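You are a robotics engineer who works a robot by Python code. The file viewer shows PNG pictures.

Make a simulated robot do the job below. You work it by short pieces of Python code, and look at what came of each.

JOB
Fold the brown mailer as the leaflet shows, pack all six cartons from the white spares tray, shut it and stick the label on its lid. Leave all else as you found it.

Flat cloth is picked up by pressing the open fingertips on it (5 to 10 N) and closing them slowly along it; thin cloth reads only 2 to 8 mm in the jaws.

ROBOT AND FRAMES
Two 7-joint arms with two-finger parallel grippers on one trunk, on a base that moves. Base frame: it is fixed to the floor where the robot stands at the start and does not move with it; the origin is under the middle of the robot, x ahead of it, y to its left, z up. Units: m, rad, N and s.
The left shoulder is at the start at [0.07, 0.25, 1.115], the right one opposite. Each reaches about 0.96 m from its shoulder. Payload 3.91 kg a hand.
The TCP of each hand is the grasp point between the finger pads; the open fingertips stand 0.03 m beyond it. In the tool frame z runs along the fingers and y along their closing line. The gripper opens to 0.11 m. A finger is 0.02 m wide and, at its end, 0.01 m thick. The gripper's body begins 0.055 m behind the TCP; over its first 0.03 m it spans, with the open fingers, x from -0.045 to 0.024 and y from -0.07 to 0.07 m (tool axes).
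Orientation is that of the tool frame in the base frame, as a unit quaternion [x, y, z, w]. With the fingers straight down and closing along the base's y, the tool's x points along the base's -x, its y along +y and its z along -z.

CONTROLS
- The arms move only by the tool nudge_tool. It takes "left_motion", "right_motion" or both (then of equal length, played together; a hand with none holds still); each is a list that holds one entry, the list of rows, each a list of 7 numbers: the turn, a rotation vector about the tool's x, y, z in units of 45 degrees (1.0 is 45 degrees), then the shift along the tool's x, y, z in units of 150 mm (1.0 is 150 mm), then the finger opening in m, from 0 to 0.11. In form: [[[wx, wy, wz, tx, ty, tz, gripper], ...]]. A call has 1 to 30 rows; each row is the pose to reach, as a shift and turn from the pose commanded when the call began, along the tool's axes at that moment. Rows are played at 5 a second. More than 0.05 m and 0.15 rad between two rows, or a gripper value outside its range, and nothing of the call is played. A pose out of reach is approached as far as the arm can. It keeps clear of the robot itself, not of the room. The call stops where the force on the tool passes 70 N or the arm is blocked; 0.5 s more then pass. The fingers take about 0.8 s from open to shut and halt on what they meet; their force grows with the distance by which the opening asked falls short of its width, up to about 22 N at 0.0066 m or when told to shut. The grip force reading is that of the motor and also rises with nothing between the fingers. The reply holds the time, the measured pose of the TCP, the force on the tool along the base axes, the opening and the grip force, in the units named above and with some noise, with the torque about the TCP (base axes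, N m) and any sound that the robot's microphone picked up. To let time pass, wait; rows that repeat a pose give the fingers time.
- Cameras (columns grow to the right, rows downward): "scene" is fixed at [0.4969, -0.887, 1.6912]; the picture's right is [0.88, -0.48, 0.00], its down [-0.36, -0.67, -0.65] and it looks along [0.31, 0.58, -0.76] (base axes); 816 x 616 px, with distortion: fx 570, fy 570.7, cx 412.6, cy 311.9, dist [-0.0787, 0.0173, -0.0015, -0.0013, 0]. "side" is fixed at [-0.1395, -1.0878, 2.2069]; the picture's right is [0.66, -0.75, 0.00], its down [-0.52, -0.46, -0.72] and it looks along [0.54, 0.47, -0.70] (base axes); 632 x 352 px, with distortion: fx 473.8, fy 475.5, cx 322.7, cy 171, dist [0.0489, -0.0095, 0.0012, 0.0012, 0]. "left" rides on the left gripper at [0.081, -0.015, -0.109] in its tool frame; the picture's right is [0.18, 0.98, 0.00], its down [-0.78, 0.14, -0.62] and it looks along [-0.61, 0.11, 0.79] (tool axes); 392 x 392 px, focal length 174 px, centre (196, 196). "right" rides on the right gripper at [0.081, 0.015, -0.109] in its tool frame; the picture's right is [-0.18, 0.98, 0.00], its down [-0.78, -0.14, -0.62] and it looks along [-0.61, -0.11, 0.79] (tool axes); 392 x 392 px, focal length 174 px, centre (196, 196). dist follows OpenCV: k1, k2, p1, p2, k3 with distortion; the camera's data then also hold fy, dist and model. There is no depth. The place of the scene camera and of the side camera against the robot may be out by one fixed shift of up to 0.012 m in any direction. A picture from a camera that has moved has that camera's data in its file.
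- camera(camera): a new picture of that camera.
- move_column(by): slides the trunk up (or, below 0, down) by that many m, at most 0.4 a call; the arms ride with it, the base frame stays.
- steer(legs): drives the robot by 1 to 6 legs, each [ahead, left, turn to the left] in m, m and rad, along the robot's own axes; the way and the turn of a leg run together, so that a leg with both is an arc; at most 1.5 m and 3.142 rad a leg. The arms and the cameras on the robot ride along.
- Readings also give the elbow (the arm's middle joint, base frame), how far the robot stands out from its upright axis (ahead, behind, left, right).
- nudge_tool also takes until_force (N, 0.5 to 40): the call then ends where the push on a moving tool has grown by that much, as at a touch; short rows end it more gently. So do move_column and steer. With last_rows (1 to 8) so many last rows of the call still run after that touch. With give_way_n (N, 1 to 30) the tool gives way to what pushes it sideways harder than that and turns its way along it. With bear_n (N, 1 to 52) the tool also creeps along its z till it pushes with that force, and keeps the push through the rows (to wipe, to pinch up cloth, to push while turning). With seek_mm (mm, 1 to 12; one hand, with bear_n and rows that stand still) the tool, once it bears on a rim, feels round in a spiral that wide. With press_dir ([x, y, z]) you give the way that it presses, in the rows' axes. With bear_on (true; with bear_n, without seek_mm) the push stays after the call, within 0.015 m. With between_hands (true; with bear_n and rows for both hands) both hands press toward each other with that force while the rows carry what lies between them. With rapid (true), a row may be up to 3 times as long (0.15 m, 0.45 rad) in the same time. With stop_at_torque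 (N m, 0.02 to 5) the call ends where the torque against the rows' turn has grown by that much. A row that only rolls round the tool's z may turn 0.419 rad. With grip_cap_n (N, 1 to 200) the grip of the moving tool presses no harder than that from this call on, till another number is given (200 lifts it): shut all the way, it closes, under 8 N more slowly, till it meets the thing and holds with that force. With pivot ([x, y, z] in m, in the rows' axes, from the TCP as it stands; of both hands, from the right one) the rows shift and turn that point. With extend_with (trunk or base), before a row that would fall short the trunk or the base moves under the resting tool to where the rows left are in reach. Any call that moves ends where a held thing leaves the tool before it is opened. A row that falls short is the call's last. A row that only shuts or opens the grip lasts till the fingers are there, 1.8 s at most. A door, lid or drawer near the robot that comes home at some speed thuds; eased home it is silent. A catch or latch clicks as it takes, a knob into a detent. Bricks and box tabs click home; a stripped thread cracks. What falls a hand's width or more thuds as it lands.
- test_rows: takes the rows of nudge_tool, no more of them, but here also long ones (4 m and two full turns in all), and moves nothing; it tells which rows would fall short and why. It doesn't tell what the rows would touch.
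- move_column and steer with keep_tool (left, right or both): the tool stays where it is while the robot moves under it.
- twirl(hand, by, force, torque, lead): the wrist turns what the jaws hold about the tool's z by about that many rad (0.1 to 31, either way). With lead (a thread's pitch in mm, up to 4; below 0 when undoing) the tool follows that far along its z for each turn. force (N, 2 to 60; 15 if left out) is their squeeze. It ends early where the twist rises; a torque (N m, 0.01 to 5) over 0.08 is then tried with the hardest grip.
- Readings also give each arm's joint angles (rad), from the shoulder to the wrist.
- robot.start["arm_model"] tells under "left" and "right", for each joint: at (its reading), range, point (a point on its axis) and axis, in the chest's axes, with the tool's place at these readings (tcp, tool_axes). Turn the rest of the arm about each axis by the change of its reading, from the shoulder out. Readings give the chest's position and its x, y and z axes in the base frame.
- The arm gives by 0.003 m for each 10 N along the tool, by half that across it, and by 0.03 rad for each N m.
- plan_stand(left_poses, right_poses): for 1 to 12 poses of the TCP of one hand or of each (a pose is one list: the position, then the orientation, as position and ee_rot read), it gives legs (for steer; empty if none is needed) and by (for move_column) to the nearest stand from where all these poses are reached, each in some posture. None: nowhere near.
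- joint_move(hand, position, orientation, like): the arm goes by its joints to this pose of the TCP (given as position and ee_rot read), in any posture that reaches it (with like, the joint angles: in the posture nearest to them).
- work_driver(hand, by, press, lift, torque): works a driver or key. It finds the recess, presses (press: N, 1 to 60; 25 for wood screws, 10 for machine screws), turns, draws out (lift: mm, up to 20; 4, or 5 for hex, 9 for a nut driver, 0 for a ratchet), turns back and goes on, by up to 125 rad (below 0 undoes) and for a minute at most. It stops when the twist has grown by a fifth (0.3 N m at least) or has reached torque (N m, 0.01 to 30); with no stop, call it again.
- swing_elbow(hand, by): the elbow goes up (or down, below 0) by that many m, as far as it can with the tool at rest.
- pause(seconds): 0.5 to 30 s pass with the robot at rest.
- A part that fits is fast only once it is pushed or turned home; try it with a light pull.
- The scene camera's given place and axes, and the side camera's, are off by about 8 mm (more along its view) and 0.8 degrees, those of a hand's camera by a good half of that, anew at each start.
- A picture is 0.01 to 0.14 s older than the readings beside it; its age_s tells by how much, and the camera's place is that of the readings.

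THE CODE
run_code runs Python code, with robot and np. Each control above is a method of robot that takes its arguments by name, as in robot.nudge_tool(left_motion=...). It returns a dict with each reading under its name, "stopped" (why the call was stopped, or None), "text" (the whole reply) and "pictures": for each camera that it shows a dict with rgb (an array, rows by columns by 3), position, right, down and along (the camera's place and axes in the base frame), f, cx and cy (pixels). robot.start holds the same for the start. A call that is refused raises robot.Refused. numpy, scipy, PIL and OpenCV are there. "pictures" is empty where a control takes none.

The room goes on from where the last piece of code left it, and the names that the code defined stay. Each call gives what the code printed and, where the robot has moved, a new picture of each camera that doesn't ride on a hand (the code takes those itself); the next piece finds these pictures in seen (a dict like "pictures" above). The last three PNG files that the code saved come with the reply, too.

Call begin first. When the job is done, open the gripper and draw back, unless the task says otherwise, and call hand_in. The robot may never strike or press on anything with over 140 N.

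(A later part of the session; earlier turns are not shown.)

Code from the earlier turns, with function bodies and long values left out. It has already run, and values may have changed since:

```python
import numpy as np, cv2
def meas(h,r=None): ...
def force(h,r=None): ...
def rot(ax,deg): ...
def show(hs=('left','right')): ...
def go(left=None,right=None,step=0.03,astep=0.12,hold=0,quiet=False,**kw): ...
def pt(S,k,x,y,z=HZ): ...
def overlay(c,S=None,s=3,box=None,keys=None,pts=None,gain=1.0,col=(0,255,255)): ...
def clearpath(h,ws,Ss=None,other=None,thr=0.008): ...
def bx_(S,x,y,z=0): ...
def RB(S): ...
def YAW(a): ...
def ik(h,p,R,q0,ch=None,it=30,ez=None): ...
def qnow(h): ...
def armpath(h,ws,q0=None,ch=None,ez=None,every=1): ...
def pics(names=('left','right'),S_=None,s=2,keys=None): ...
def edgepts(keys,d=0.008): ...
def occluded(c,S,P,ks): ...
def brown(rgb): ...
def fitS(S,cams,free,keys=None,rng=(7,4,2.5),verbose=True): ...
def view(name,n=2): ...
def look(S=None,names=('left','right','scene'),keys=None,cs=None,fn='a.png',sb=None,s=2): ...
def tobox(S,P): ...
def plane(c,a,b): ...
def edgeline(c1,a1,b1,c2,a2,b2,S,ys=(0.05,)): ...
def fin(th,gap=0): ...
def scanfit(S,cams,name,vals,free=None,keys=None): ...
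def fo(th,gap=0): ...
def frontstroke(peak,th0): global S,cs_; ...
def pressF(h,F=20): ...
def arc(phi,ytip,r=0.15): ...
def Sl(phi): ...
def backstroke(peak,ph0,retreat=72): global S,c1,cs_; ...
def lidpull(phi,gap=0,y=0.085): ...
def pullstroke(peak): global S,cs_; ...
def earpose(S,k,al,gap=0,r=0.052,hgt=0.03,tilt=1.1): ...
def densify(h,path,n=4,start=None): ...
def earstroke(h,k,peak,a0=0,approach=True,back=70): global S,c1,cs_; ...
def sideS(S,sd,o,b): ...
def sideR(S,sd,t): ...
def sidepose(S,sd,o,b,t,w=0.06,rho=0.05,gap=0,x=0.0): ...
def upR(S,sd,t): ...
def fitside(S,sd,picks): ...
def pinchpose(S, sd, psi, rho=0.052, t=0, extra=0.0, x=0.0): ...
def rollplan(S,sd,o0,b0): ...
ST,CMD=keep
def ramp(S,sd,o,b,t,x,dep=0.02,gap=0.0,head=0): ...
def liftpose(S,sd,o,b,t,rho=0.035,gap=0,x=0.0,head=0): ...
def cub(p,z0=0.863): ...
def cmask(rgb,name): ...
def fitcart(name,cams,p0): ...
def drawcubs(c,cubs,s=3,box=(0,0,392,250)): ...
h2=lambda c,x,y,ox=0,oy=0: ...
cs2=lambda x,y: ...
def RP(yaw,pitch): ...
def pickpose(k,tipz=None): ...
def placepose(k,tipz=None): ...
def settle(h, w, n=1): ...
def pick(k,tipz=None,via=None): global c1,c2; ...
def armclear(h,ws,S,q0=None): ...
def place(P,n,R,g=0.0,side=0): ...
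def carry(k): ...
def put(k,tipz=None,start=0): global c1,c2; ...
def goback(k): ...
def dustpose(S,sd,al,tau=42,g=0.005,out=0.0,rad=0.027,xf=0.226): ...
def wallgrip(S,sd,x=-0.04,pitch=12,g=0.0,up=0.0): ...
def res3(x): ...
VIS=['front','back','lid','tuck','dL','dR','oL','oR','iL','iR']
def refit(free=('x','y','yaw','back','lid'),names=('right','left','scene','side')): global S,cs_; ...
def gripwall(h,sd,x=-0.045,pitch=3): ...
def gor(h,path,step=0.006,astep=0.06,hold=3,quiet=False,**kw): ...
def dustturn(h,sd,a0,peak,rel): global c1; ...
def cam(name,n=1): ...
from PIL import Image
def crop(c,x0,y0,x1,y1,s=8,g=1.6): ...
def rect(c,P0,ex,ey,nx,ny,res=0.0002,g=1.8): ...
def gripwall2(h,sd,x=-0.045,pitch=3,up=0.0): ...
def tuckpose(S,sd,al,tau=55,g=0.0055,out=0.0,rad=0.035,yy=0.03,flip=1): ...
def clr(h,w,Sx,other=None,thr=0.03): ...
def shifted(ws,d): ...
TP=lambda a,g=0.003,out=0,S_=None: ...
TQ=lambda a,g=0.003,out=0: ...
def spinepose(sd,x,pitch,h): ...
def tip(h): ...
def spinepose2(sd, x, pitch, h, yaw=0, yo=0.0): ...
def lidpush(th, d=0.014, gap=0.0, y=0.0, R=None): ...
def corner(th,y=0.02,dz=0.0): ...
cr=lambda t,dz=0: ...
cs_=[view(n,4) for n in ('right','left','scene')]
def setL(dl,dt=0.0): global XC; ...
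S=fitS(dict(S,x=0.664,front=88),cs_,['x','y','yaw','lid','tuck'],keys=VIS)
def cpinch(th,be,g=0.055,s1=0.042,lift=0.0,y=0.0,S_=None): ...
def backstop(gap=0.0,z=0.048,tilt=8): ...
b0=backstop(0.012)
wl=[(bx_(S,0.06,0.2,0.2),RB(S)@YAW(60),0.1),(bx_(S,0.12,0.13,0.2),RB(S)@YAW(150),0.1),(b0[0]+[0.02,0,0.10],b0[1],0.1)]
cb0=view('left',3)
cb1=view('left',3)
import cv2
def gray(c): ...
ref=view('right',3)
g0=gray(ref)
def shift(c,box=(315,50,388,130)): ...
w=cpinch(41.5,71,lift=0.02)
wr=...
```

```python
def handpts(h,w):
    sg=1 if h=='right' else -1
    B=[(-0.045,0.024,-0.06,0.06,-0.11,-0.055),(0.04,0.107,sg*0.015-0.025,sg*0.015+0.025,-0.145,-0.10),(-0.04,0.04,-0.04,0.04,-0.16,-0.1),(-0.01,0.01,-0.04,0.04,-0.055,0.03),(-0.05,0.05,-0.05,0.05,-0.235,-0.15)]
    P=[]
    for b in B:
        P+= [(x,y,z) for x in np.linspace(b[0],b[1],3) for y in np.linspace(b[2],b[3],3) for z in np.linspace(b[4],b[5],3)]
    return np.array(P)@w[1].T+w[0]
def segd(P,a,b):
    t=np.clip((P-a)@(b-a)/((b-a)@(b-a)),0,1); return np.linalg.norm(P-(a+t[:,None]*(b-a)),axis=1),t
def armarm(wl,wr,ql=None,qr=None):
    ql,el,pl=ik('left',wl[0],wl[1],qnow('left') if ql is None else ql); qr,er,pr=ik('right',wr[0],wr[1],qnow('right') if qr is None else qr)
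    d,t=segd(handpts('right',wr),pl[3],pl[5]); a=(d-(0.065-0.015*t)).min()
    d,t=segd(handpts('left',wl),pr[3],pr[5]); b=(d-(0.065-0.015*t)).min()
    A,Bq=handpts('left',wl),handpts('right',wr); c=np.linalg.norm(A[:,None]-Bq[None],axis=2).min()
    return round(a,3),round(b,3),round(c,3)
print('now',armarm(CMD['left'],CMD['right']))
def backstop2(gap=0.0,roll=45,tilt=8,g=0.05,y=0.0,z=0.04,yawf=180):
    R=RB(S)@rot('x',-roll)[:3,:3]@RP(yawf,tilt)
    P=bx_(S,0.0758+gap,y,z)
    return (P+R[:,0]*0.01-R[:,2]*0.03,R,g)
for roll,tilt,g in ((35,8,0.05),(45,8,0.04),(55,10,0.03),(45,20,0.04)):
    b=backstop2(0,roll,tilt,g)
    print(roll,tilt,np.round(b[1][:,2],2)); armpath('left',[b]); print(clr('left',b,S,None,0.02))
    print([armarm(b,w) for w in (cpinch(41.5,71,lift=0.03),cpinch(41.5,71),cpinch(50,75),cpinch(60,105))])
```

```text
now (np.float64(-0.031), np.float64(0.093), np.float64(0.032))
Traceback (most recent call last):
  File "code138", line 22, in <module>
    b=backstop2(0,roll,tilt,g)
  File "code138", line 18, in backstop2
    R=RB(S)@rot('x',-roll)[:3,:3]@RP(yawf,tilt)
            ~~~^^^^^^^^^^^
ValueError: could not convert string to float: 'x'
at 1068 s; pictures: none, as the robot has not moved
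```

```python
go(right=[(CMD['right'][0]+[-0.03,-0.05,0.02],)],hold=2); show(['left'])
def backstop2(gap=0.0,roll=45,tilt=8,g=0.05,y=0.0,z=0.04,yawf=180):
    R=RB(S)@rot((1,0,0),-roll)[:3,:3]@RP(yawf,tilt)
    P=bx_(S,0.0758+gap,y,z)
    return (P+R[:,0]*0.01-R[:,2]*0.03,R,g)
for roll,tilt,g in ((35,8,0.05),(45,8,0.04),(55,10,0.03),(45,20,0.04)):
    b=backstop2(0,roll,tilt,g)
    print(roll,tilt,np.round(b[1][:,2],2)); armpath('left',[b]); print(clr('left',b,S,None,0.02))
    print([tuple(map(float,armarm(b,w))) for w in (cpinch(41.5,71,lift=0.03),cpinch(41.5,71),cpinch(50,75),cpinch(60,105))])
```

```text
r p [ 0.6087 -0.1793  1.1206] err mm [ 0.5 -1.   0. ] deg 0.0 F [ 0.4 -0.3  0.2] w 0.0544 gf 0.0
l p [ 0.7528 -0.1254  0.936 ] err mm [ 1.9 -0.5 -0.3] deg 0.5 F [-0.2  0.  -0.2] w 0.0999 gf 0.0
35 8 [-0.12 -0.57 -0.81]
0 [ 1.39  0.34 -1.71  1.07 -1.01  1.05  0.5 ] elb [0.5  0.23 1.17]  
{'f-/floor': 17, 'f+/back': -2, 'f-/back': -1, 'F+/back': 2, 'F-/back': 1, 'body/back': 4, 'f+/lid': -1, 'F+/lid': 2, 'F-/lid': 4, 'body/lid': -9, 'body/beL': 16, 'body/oL': 19, 'body/sL': 13, 'body/iL': 13, 'body/dL': -5, 'f-/table': 18}
[(0.066, 0.145, 0.053), (0.047, 0.127, 0.045), (0.056, 0.148, 0.055), (0.061, 0.156, 0.052)]
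45 8 [-0.12 -0.7  -0.7 ]
0 [ 1.31  0.38 -1.61  1.06 -0.92  1.02  0.35] elb [0.49 0.25 1.14]  
{'f-/floor': 16, 'f+/back': -2, 'f-/back': 0, 'F+/back': 0, 'F-/back': 1, 'body/back': -9, 'f+/lid': -1, 'F+/lid': 0, 'F-/lid': 5, 'body/lid': -15, 'neck/lid': 19, 'body/beL': 0, 'body/oL': 2, 'body/sL': -3, 'body/iL': -3, 'body/dL': -15, 'neck/dL': 19, 'f-/table': 17}
[(0.101, 0.186, 0.063), (0.08, 0.166, 0.049), (0.086, 0.178, 0.056), (0.084, 0.176, 0.053)]
55 10 [-0.15 -0.81 -0.56]
0 [ 1.22  0.38 -1.5   0.99 -0.8   1.08  0.18] elb [0.48 0.25 1.11]  
{'f-/floor': 17, 'f+/back': -2, 'f-/back': -1, 'F+/back': 1, 'F-/back': 2, 'body/back': -19, 'neck/back': 20, 'f+/lid': 1, 'F+/lid': 1, 'F-/lid': 9, 'body/lid': -18, 'neck/lid': 20, 'body/beL': -19, 'body/oL': -16, 'neck/oL': 16, 'body/sL': -14, 'neck/sL': 17, 'body/iL': -14, 'body/dL': -18, 'neck/dL': 20, 'f-/table': 18}
[(0.135, 0.225, 0.078), (0.114, 0.199, 0.06), (0.115, 0.204, 0.066), (0.108, 0.195, 0.061)]
45 20 [-0.32 -0.67 -0.66]
0 [ 1.3   0.23 -1.59  0.76 -0.82  1.33  0.21] elb [0.5  0.19 1.14]  
{'f-/floor': 16, 'f+/back': -1, 'f-/back': 0, 'F+/back': 5, 'F-/back': 6, 'body/back': -5, 'f+/lid': 2, 'F+/lid': 5, 'F-/lid': 18, 'body/lid': -5, 'body/beL': 0, 'body/oL': 2, 'body/sL': 1, 'body/iL': 1, 'body/dL': -3, 'f-/table': 14}
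[(0.097, 0.209, 0.079), (0.078, 0.189, 0.065), (0.08, 0.202, 0.074), (0.077, 0.199, 0.072)]
at 1069 s; pictures: scene, side
```

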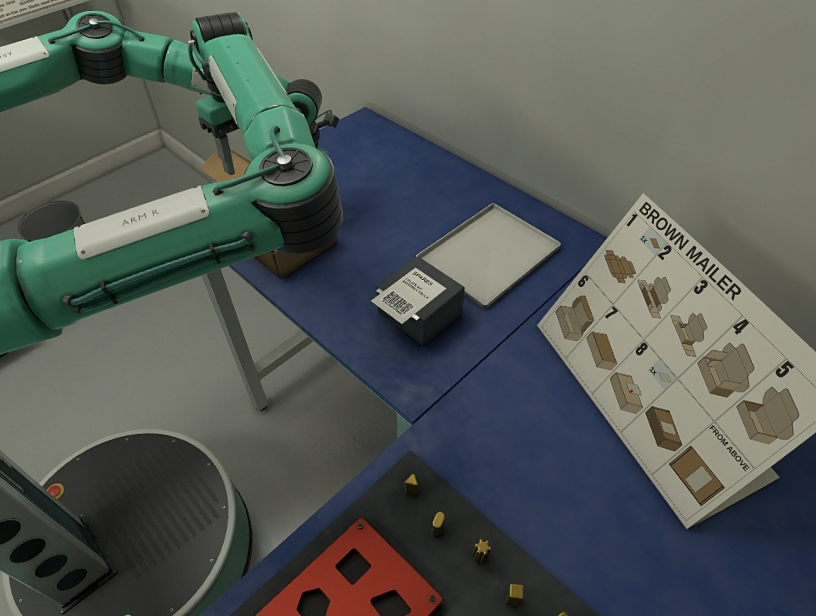

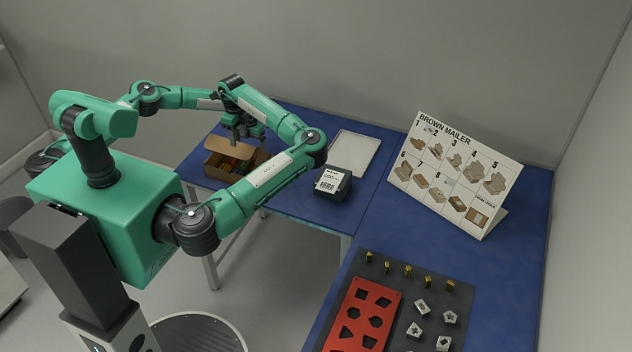

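```python
for roll,tilt,g,y in ((24,22,0.07,0.01),(28,26,0.06,0.01),(24,26,0.07,0.02),(20,26,0.08,0.02)):
    b=backstop2(0.001,roll,tilt,g,y,0.043)
    print(roll,tilt,np.round(b[1][:,2],2)); armpath('left',[b]); print(clr('left',b,S,None,0.02))
    print([tuple(map(float,armarm(b,w))) for w in (cpinch(41.5,71,lift=0.03),cpinch(41.5,71),cpinch(50,75),cpinch(60,105))])
```

```text
24 22 [-0.36 -0.39 -0.85]
0 [ 1.42  0.13 -1.77  0.69 -0.95  1.45  0.42] elb [0.52 0.15 1.18]  
{'f+/back': -1, 'f-/back': 0, 'F+/back': 9, 'F-/back': 8, 'f+/lid': 3, 'F+/lid': 9, 'F-/lid': 15, 'body/lid': 18, 'body/dL': 18, 'f-/table': 18}
[(0.036, 0.157, 0.077), (0.019, 0.142, 0.067), (0.028, 0.174, 0.077), (0.038, 0.186, 0.075)]
28 26 [-0.43 -0.43 -0.79]
0 [ 1.39  0.08 -1.73  0.55 -0.9   1.54  0.31] elb [0.51 0.13 1.16]  
{'f+/back': -1, 'f-/back': 0, 'F+/back': 10, 'F-/back': 9, 'f+/lid': 3, 'F+/lid': 10, 'F-/lid': 18, 'body/lid': 19, 'body/dL': 19, 'f-/table': 16}
[(0.043, 0.181, 0.084), (0.024, 0.164, 0.073), (0.029, 0.192, 0.083), (0.034, 0.199, 0.082)]
24 26 [-0.43 -0.38 -0.82]
0 [ 1.4   0.08 -1.76  0.56 -0.92  1.56  0.35] elb [0.52 0.13 1.17]  
{'f+/back': -1, 'f-/back': 0, 'F+/back': 10, 'F-/back': 9, 'f+/lid': 3, 'F+/lid': 10, 'F-/lid': 18, 'f-/table': 17}
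[(0.038, 0.175, 0.084), (0.021, 0.161, 0.073), (0.027, 0.19, 0.083), (0.034, 0.199, 0.082)]
20 26 [-0.43 -0.32 -0.84]
0 [ 1.42  0.05 -1.79  0.54 -0.94  1.58  0.38] elb [0.52 0.12 1.17]  
{'f+/back': -1, 'f-/back': 0, 'F+/back': 10, 'F-/back': 9, 'f+/lid': 4, 'F+/lid': 10, 'F-/lid': 17, 'f-/table': 18}
[(0.027, 0.168, 0.085), (0.008, 0.154, 0.073), (0.015, 0.186, 0.084), (0.025, 0.197, 0.081)]
at 1069 s; pictures: none, as the robot has not moved
```

```python
BS=lambda gap,dz=0: (backstop2(gap,28,22,0.07,0.01,0.043)[0]+[0,0,dz],)+backstop2(gap,28,22,0.07,0.01,0.043)[1:]
print(clr('left',BS(0.001),S,None,0.02))
wl=[(CMD['left'][0]+[0.02,0,0.015],None,0.07),BS(0.018,0.01),BS(0.006)]
clearpath('left',wl,S,CMD['right'],0.012)
print([tuple(map(float,armarm(BS(0),w))) for w in (CMD['right'],cpinch(41.5,71,lift=0.03),cpinch(41.5,71),cpinch(50,75),cpinch(60,105))])
go(left=wl,step=0.012,hold=3)
e=meas('left')[0]-CMD['left'][0]
b=BS(-0.001); go(left=[(b[0]-e*np.array([1,1,0]),b[1],b[2])],step=0.002,hold=4)
p,R=meas('left')[:2]; print(np.round(tobox(S,p+R[:,2]*0.03-R[:,0]*0.01),4))
wr=[cpinch(41.5,71,lift=0.045),cpinch(41.5,71,lift=0.02)]
go(right=wr,step=0.015,hold=3)
cs_=[view(n,3) for n in ('right','scene','side')]
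look(S,cs=cs_[:2])
```

```text
{'f-/floor': 19, 'f+/back': -1, 'f-/back': 0, 'F+/back': 10, 'F-/back': 8, 'f+/lid': 2, 'F+/lid': 10, 'F-/lid': 16, 'body/lid': 14, 'body/dL': 14, 'f-/table': 15}
left clear: f+/back 4@2, f-/back 5@2, f+/lid 6@2
[(0.11, 0.225, 0.125), (0.048, 0.165, 0.076), (0.031, 0.151, 0.065), (0.039, 0.179, 0.076), (0.047, 0.188, 0.075)]
l p [ 0.7614 -0.1041  0.9233] err mm [-1.3 -0.8 -1. ] deg 0.2 F [ 0.   0.  -0.1] w 0.0697 gf 0.1
l p [ 0.7563 -0.1033  0.9227] err mm [-0.7 -0.8 -1.6] deg 0.2 F [ 0.5 -0.1  0.3] w 0.0697 gf 0.1
[0.0755 0.0101 0.0414]
r p [ 0.6366 -0.1267  1.0829] err mm [0.7 1.2 1.3] deg 0.3 F [-0.   0.1  0. ] w 0.0544 gf 0.0
at 1076 s; pictures: scene, side, a.png
```

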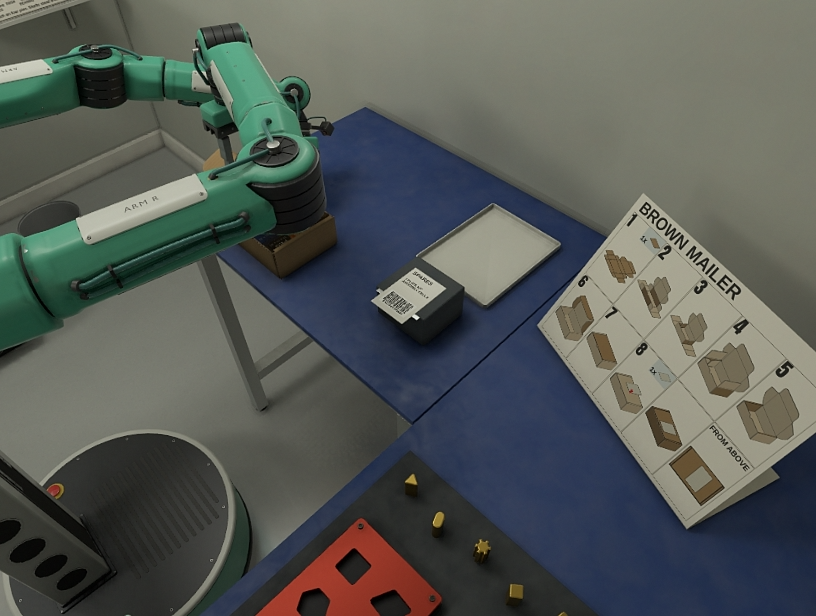

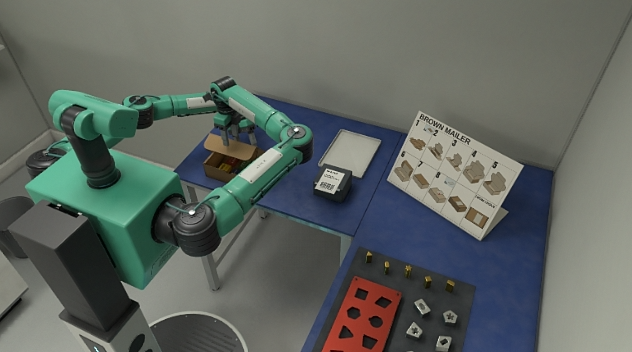

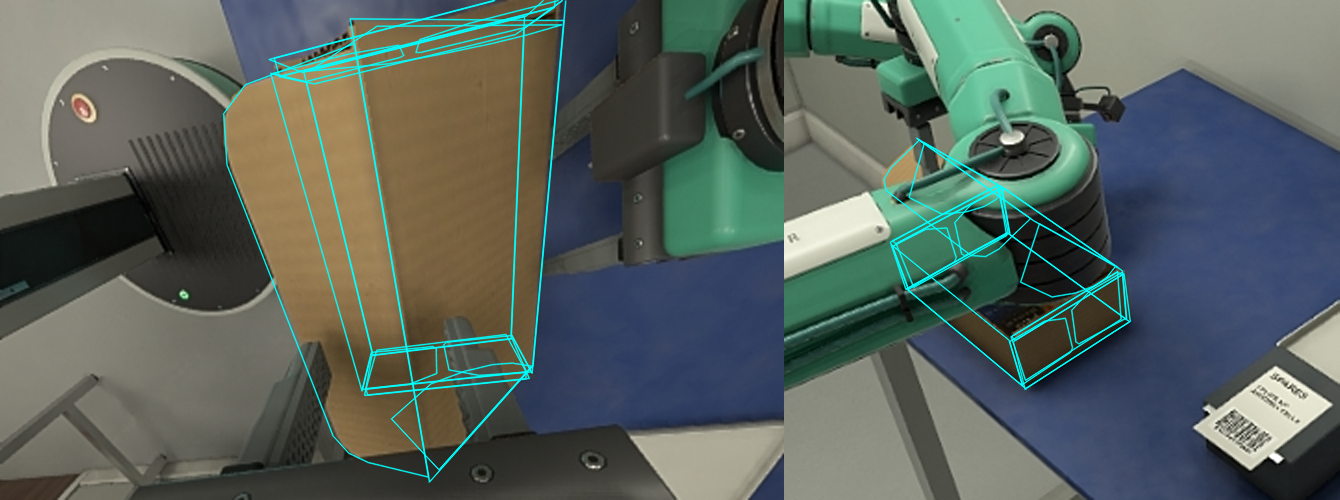

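```python
def st(th,be,**k):
    S['lid']=th; S['tuck']=be
    return cpinch(th,be,**k)
r=gor('right',[st(41.5,71),st(46,73),st(50,76),st(54,80),st(57,86)],step=0.004,astep=0.04,hold=3); show(['left'])
c0=view('right'); S_a=dict(S)
r=gor('right',[st(58,92),st(58.5,98),st(59,104)],step=0.003,astep=0.04,hold=3); show(['left'])
c1=view('right',3)
Image.fromarray(np.hstack([overlay(c0,S_a,2,None,['lid','tuck','front']),overlay(c1,S,2,None,['lid','tuck','front'])])).save('a.png')
```

```text
r p [ 0.6075 -0.1282  1.0225] err mm [-1.   0.4  0.1] deg 0.3 F [-1.8  1.1  1.2] w 0.0549 gf 0.2
l p [ 0.7561 -0.103   0.9227] err mm [-0.9 -0.4 -1.6] deg 0.2 F [ 0.7 -0.2 -0.1] w 0.0697 gf 0.0
r p [ 0.6155 -0.1273  1.0114] err mm [-1.9  1.   0.6] deg 0.4 F [-2.8 -0.2  1.9] w 0.0551 gf 1.0
l p [ 0.7563 -0.103   0.9229] err mm [-0.7 -0.5 -1.4] deg 0.3 F [1.9 0.2 0.2] w 0.0699 gf 0.1
at 1083 s; pictures: scene, side, a.png
```

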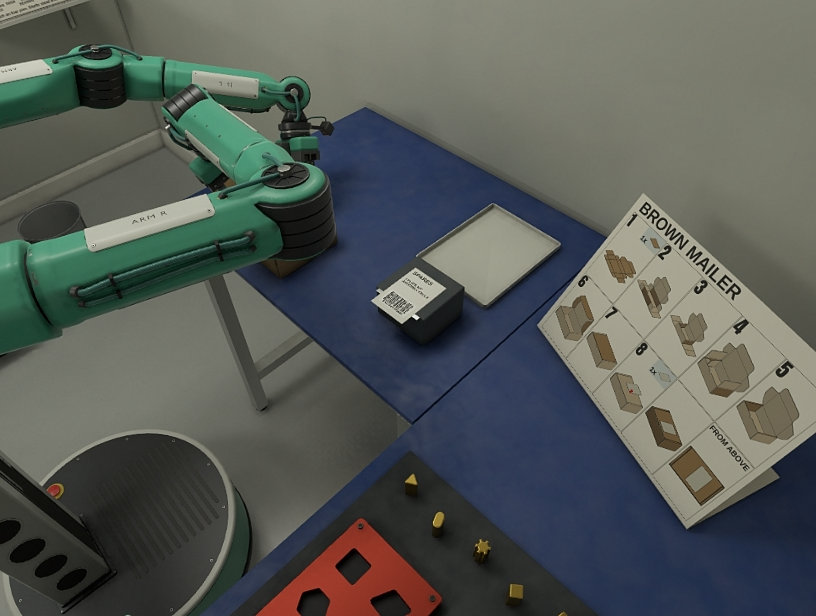

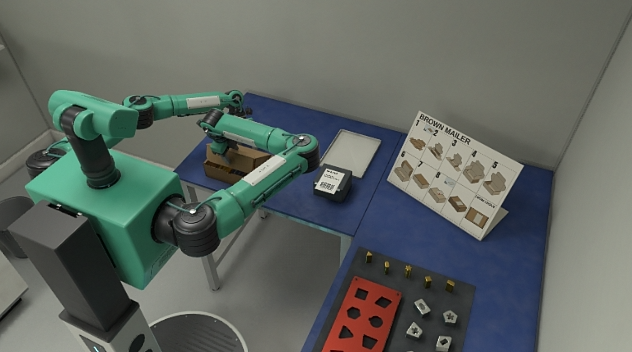

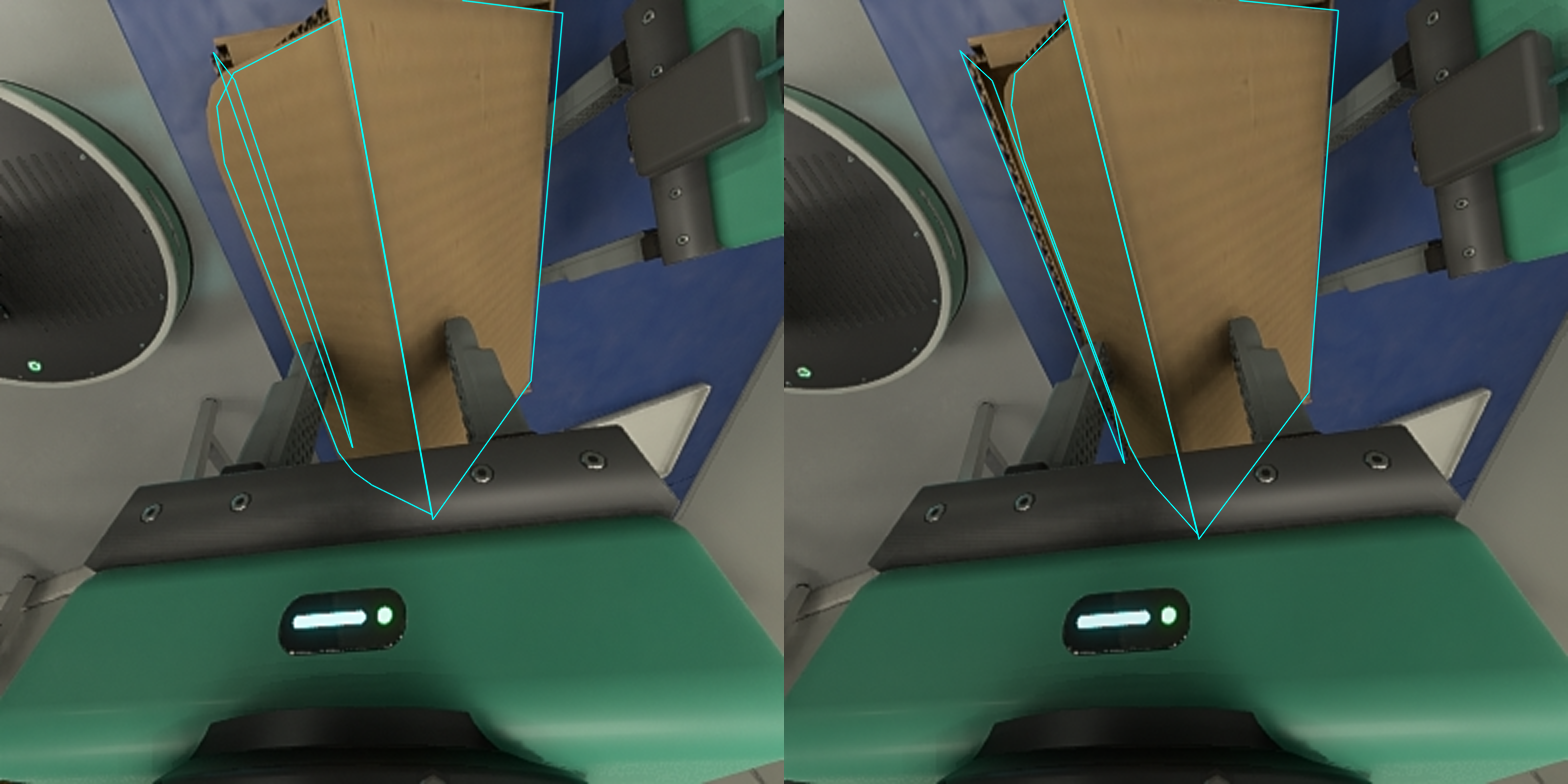

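```python
r=gor('right',[st(61,106),st(63.5,106.5)],step=0.003,astep=0.04,hold=3); show(['left'])
c1=view('right',4)
Image.fromarray(np.array(crop(c1,70,0,200,240,6,1.5))).save('a.png')
```

```text
r p [ 0.6132 -0.13    1.0013] err mm [-0.6 -1.5  0.9] deg 0.4 F [-2.4  1.2  2.2] w 0.0553 gf 1.5
l p [ 0.7565 -0.1029  0.9229] err mm [-0.5 -0.3 -1.4] deg 0.3 F [ 2.3 -0.2 -0.2] w 0.0697 gf 0.0
at 1084 s; pictures: scene, side, a.png
```

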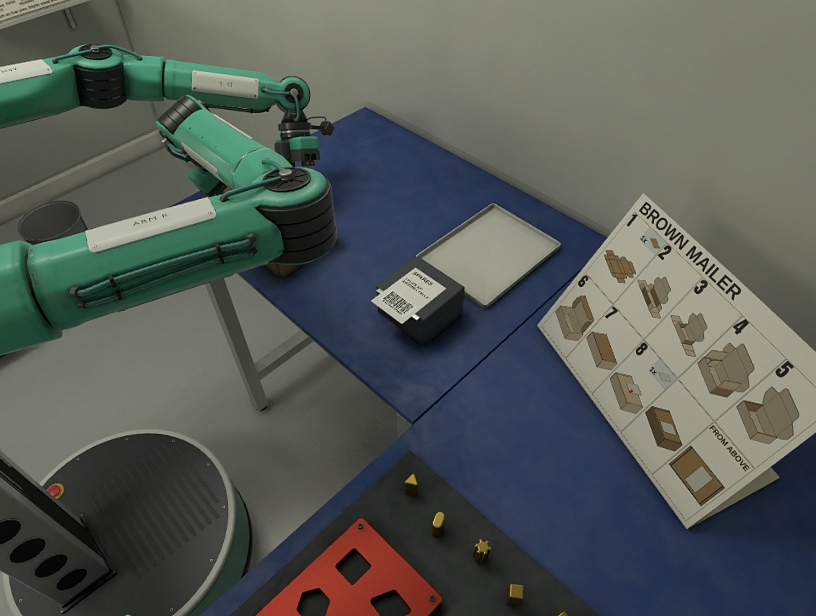

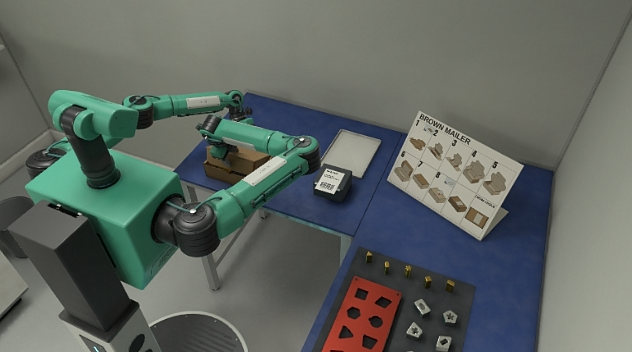

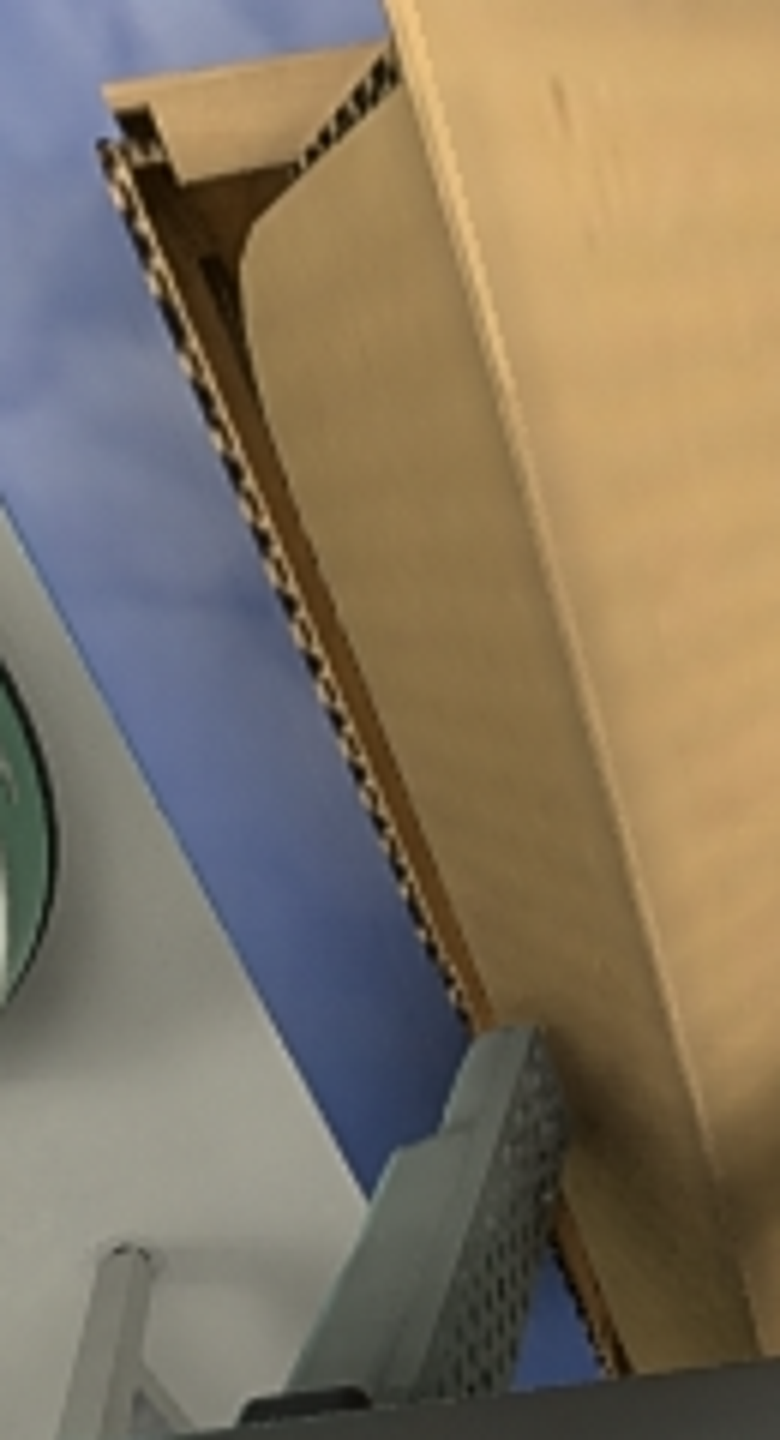

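```python
r=go(right=[st(66,106),st(68,105.5),st(70,105),st(72.5,104)],step=0.003,astep=0.04,hold=3,until_force=5); show(['left'])
c1=view('right',4)
Image.fromarray(np.hstack([np.array(crop(c1,70,0,200,240,5,1.5)),np.array(crop(view('side'),190,110,290,210,12,1.3))])).save('a.png')
```

```text
r p [ 0.6021 -0.1282  0.9816] err mm [-0.2  0.5  1.2] deg 0.5 F [-2.3  0.9  1.7] w 0.0550 gf 1.6
l p [ 0.7565 -0.1029  0.9229] err mm [-0.5 -0.3 -1.4] deg 0.3 F [ 2.1  0.1 -0.2] w 0.0697 gf 0.0
at 1087 s; pictures: scene, side, a.png
```

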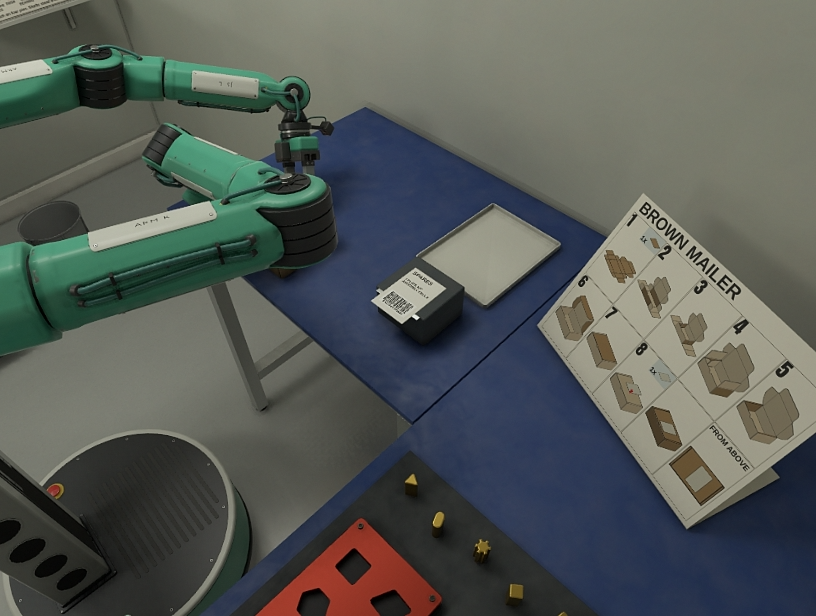

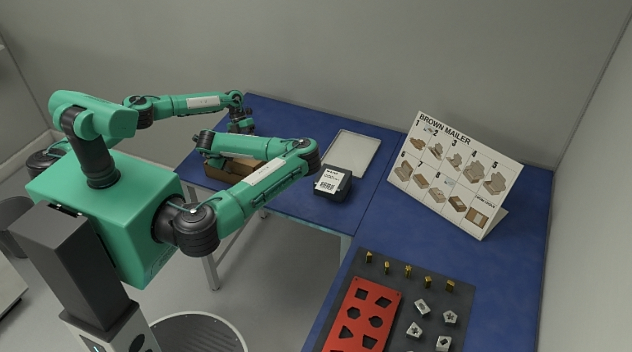

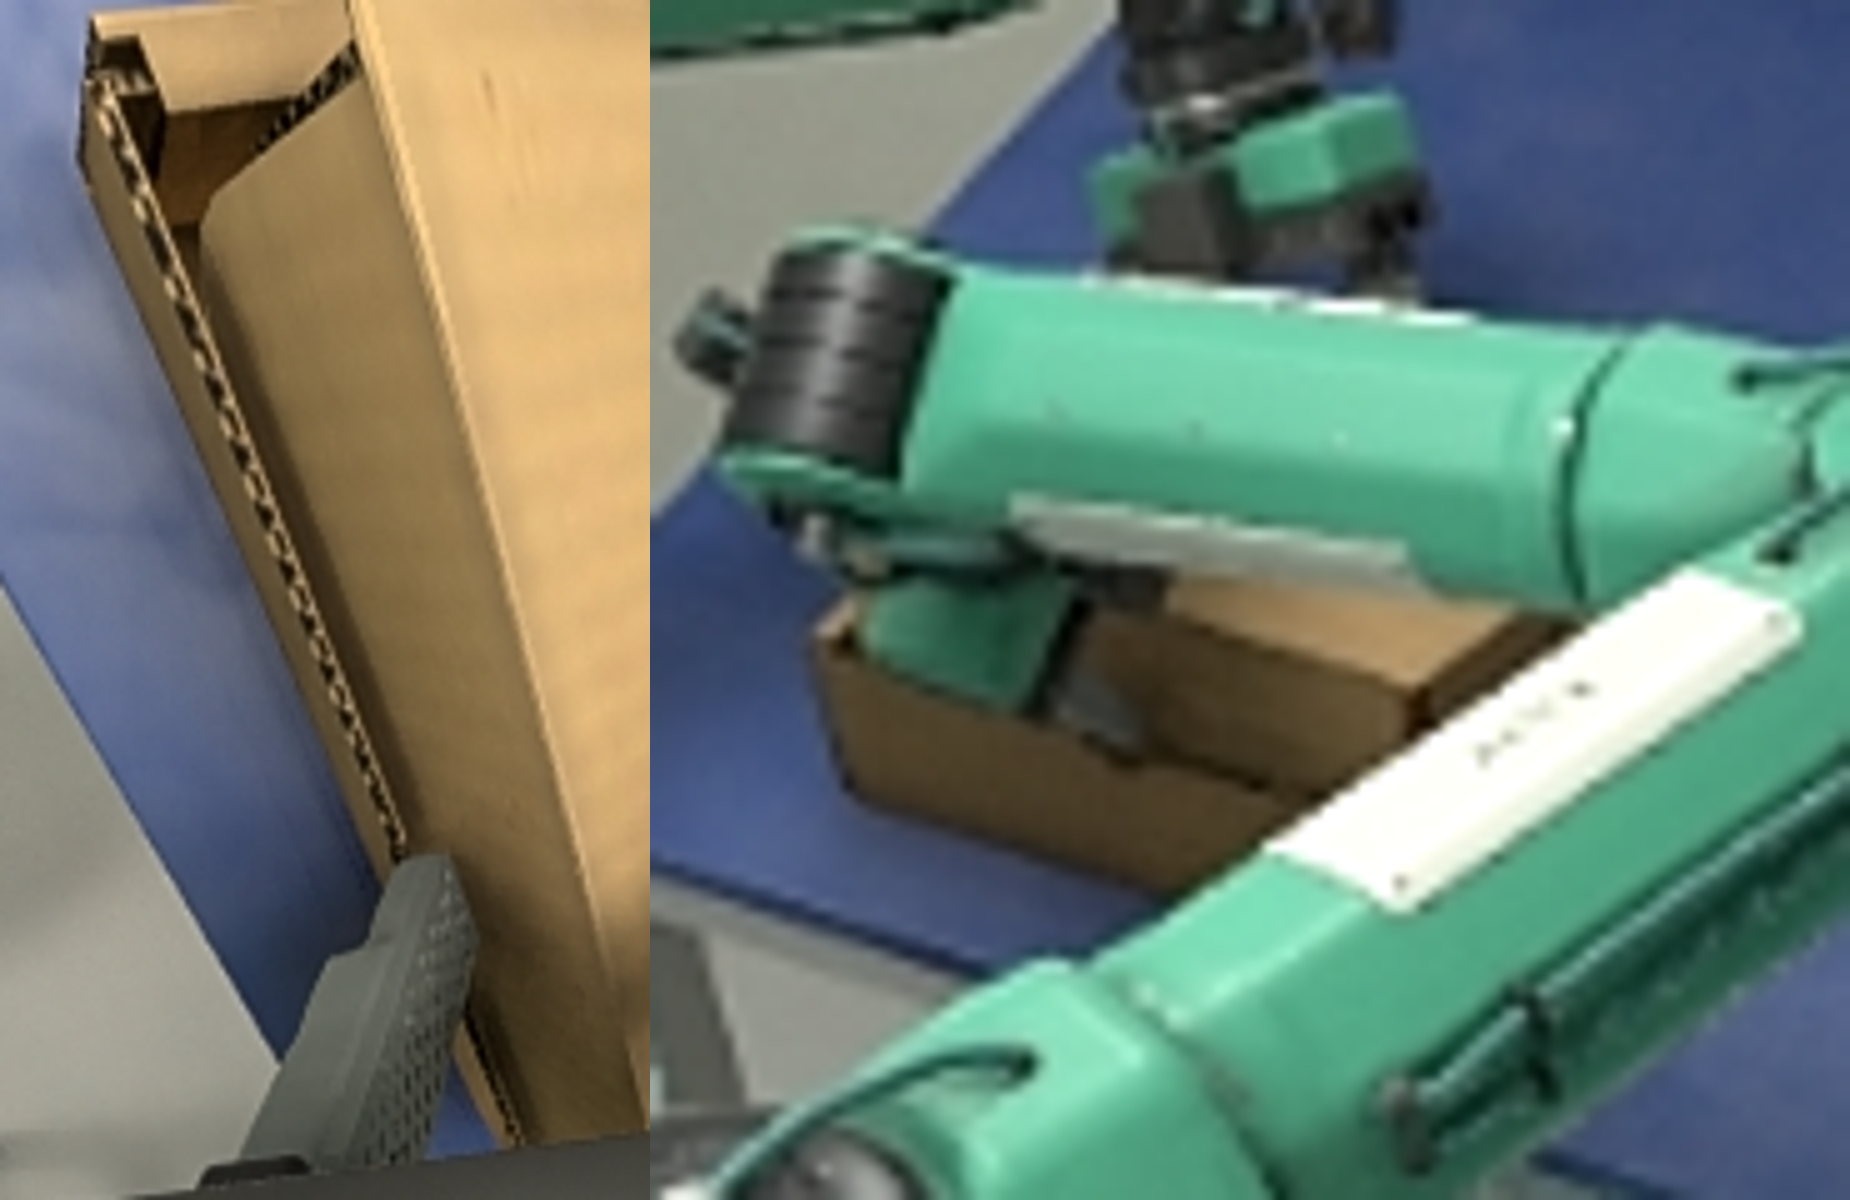

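```python
def reartip(th,d,phi,g,lift=0.0):
    Sx=dict(S,lid=th); P2=pt(Sx,'lid',XC-d,0,0.0); f=np.radians(phi); Rb=RB(S)
    ey=Rb[:,0]*np.cos(f)+np.array([0,0,1])*np.sin(f); ex=Rb[:,1]; ez=np.cross(ex,ey)
    return (P2-ey*g/2-ez*0.03+[0,0,lift],np.column_stack([ex,ey,ez]),g)
w=CMD['right']; P2=w[0]+w[1][:,2]*0.03+w[1][:,1]*0.0275
d0=np.linalg.norm(P2-pt(dict(S,lid=72.5),'lid',XC,0,0)); ph0=np.degrees(np.arcsin(w[1][2,1])); print(d0,ph0)
path=[reartip(72.5,d0,ph0-5,0.055),reartip(73,d0,20,0.055),reartip(73.5,d0,14,0.055)]
print([tuple(map(float,armarm(CMD['left'],w))) for w in path+[reartip(92,d0,14,0.08)]])
print(clr('right',reartip(93,d0,14,0.082),dict(S,lid=93,tuck=88),CMD['left'],0.02))
gor('right',path,step=0.003,astep=0.04,hold=2)
gor('right',[reartip(74,d0,14,0.062),reartip(74.5,d0,14,0.072),reartip(75,d0,14,0.082)],step=0.003,hold=3)
c0=view('right')
r=go(right=[reartip(t,d0,14,0.082) for t in (78,82,86,90)],step=0.003,hold=3,until_force=7); show(['left'])
S.update(lid=90,tuck=90)
c1=view('right',3)
look(S,cs=[c0,c1],keys=['lid','front','oR','oL'])
```

```text
0.04347503185815781 30.78905109040048
[(0.066, 0.206, 0.092), (0.059, 0.194, 0.093), (0.051, 0.18, 0.094), (0.065, 0.179, 0.104)]
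{'f+/lid': 1}
r p [ 0.6055 -0.1293  0.9916] err mm [-1.3 -0.6  2.1] deg 0.3 F [ 0.3 -0.3  1.7] w 0.0549 gf 0.9
r p [ 0.5916 -0.1306  0.9843] err mm [-1.2 -1.6  0.6] deg 0.3 F [1.2 0.5 1.7] w 0.0824 gf 0.8
r p [ 0.5865 -0.13    0.959 ] err mm [-1.2 -0.8  1.9] deg 0.2 F [ 0.1 -0.3  1.7] w 0.0824 gf 0.0
l p [ 0.7561 -0.1032  0.9227] err mm [-0.9 -0.6 -1.6] deg 0.3 F [-0.1 -0.3 -0. ] w 0.0697 gf 0.2
at 1094 s; pictures: scene, side, a.png
```

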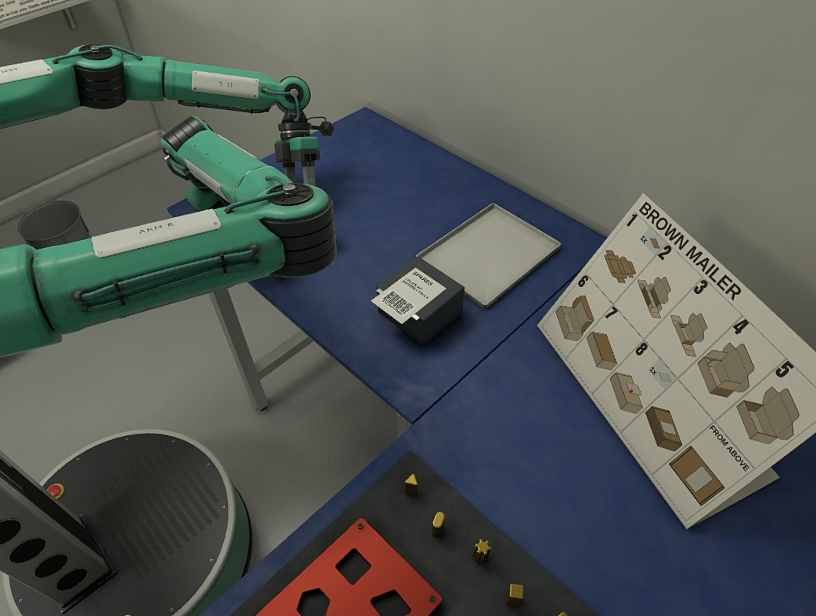

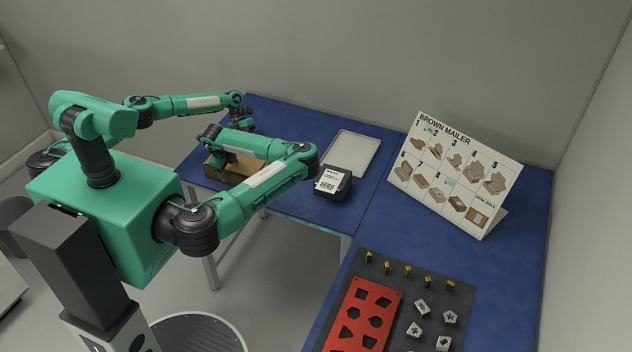

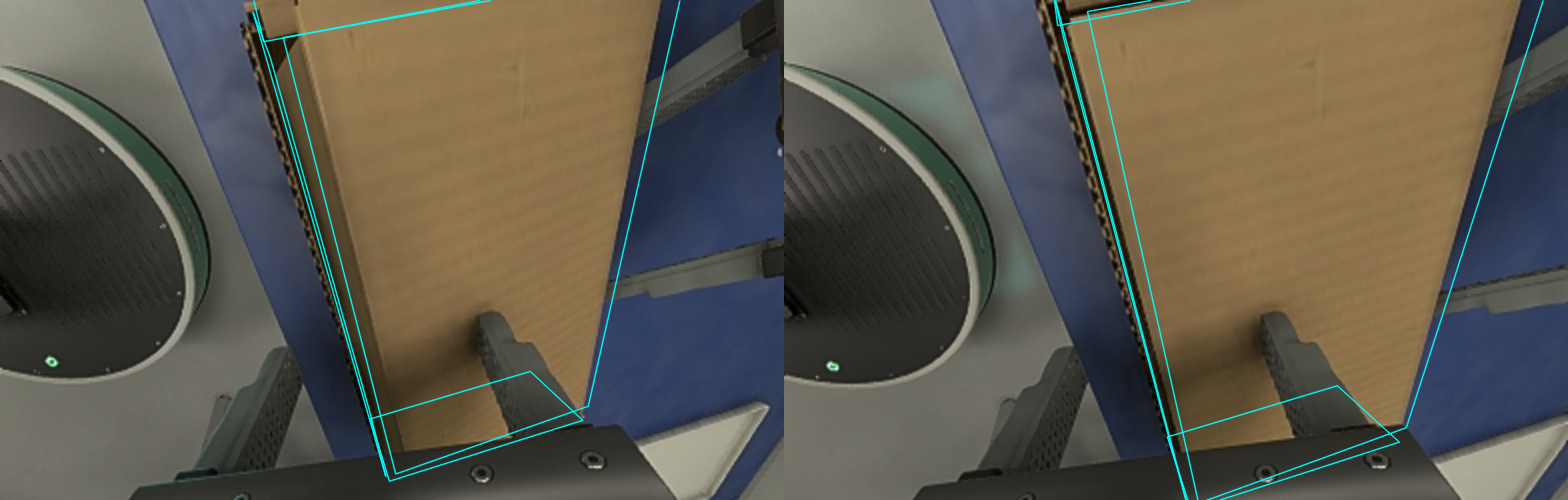

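```python
def rtip():
    p,R=meas('right')[:2]; return np.round(tobox(S,p+R[:,2]*0.03+R[:,1]*0.041),4)
for i in range(10):
    r=go(right=[(CMD['right'][0]+[0,0,-0.002],)],step=0.002,hold=3,quiet=True)
    f=force('right'); print(rtip(),np.round(f,1))
    if f[2]>11 or r['stopped']: break
c1=view('right',3)
look(None,cs=[c1,view('left')])
```

```text
[-0.0276  0.0005  0.0771] [ 1.1 -0.3  1.6]
[-0.0272  0.0005  0.075 ] [-0.4  0.4  1.6]
[-0.0276 -0.0001  0.0744] [-0.2 -0.4  0.9]
[-0.027   0.0006  0.0705] [ 0.5 -0.7  1.8]
[-0.0279  0.0001  0.0708] [ 1.  -0.7  2.6]
[-0.0282  0.0006  0.0696] [-0.9  0.4  7.6]
[-0.0282  0.0007  0.0696] [-1.3 -0.5 10. ]
[-0.0283  0.0004  0.0706] [-2.5 -0.4 14.1]
at 1102 s; pictures: scene, side, a.png
```

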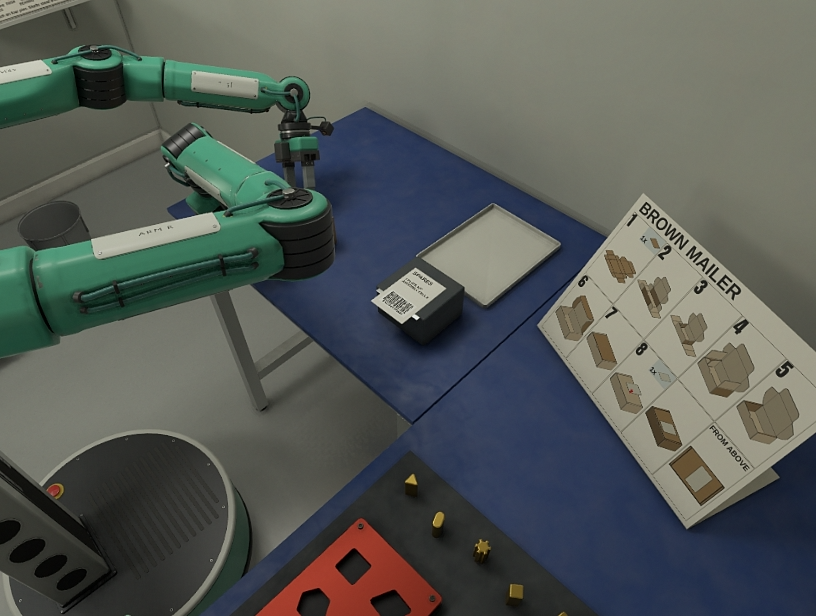

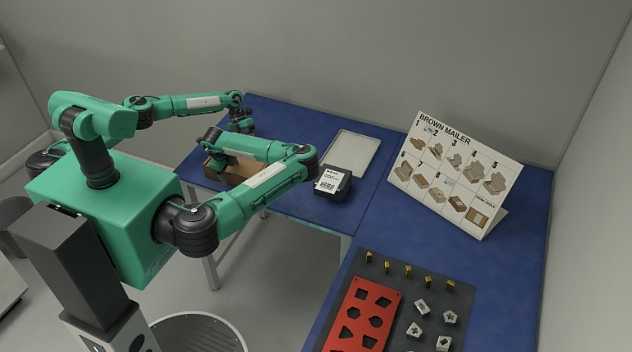

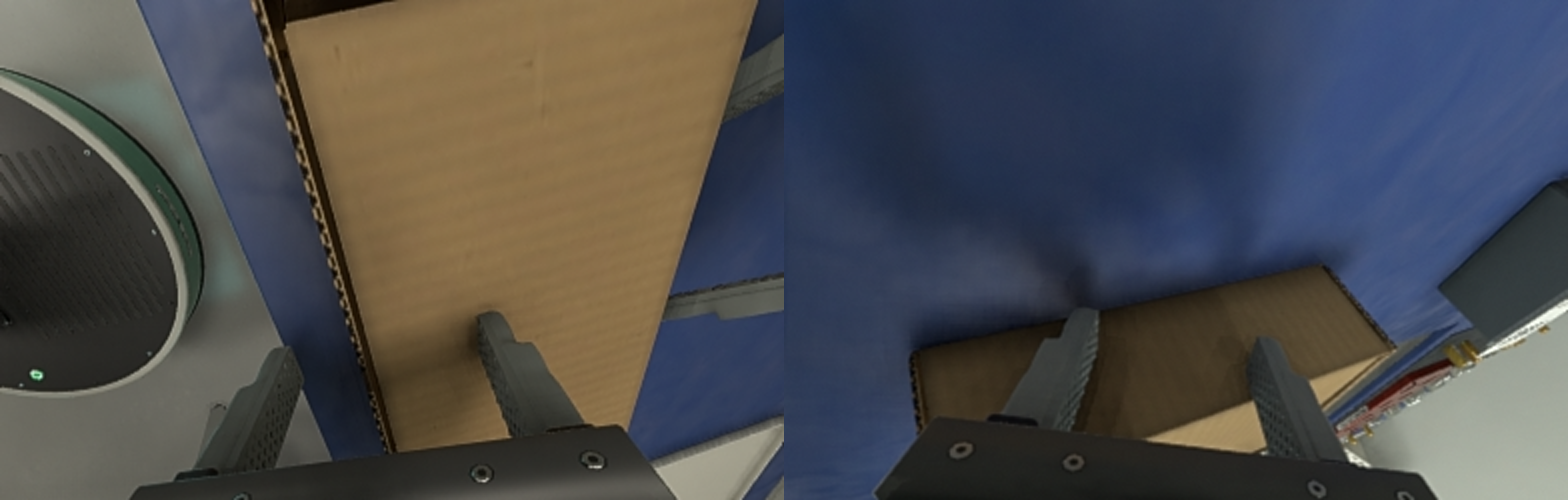

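```python
for i in range(6):
    r=go(right=[(CMD['right'][0]+[0,0,0.003],)],step=0.001,hold=3,quiet=True)
    f=force('right'); print(rtip(),np.round(f,1))
go(right=[(CMD['right'][0]+[0,0,0.05],)],step=0.008,hold=2,quiet=True)
wr=[(bx_(S,-0.04,-0.10,0.19),RB(S)@YAW(-50),0.08),(bx_(S,-0.03,-0.2,0.15),RB(S)@RP(15,25),0.11)]
go(right=wr,hold=2)
wl=[(CMD['left'][0]+[0.015,0.01,0.02],None,None),(bx_(S,0.11,0.12,0.18),RB(S)@YAW(160),0.1),(bx_(S,0.03,0.2,0.17),RB(S)@YAW(60),0.11),(bx_(S,-0.02,0.2,0.14),RB(S)@RP(-20,25),0.11)]
S.update(lid=92,tuck=88)
clearpath('left',wl,S,CMD['right'],0.015)
go(left=wl,hold=3)
cs_=[view(n,3) for n in ('right','left','scene')]
look(None,cs=cs_)
```

```text
[-0.0283  0.0003  0.0707] [-0.9 -1.3  9. ]
[-0.0289 -0.0003  0.0714] [-0.2 -0.5  4.7]
[-0.0277 -0.0003  0.0714] [ 0.1 -0.  -0. ]
[-0.0275  0.0002  0.0745] [-0.1  0.  -0. ]
[-0.0268  0.0005  0.0763] [-0.6 -0.  -0.3]
[-0.027  -0.0012  0.0811] [-0.3 -0.1 -0.2]
r p [ 0.6364 -0.3275  1.0107] err mm [0.1 0.5 0.7] deg 0.4 F [ 0.2 -0.1 -0.3] w 0.1101 gf 0.0
left clear: f+/back 15@0, f-/back 14@0, f+/lid 15@0
l p [0.6347 0.0719 0.9998] err mm [-1.  -0.3 -0.2] deg 0.2 F [-0.  -0.1  0.1] w 0.1094 gf 0.1
at 1124 s; pictures: scene, side, a.png
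```

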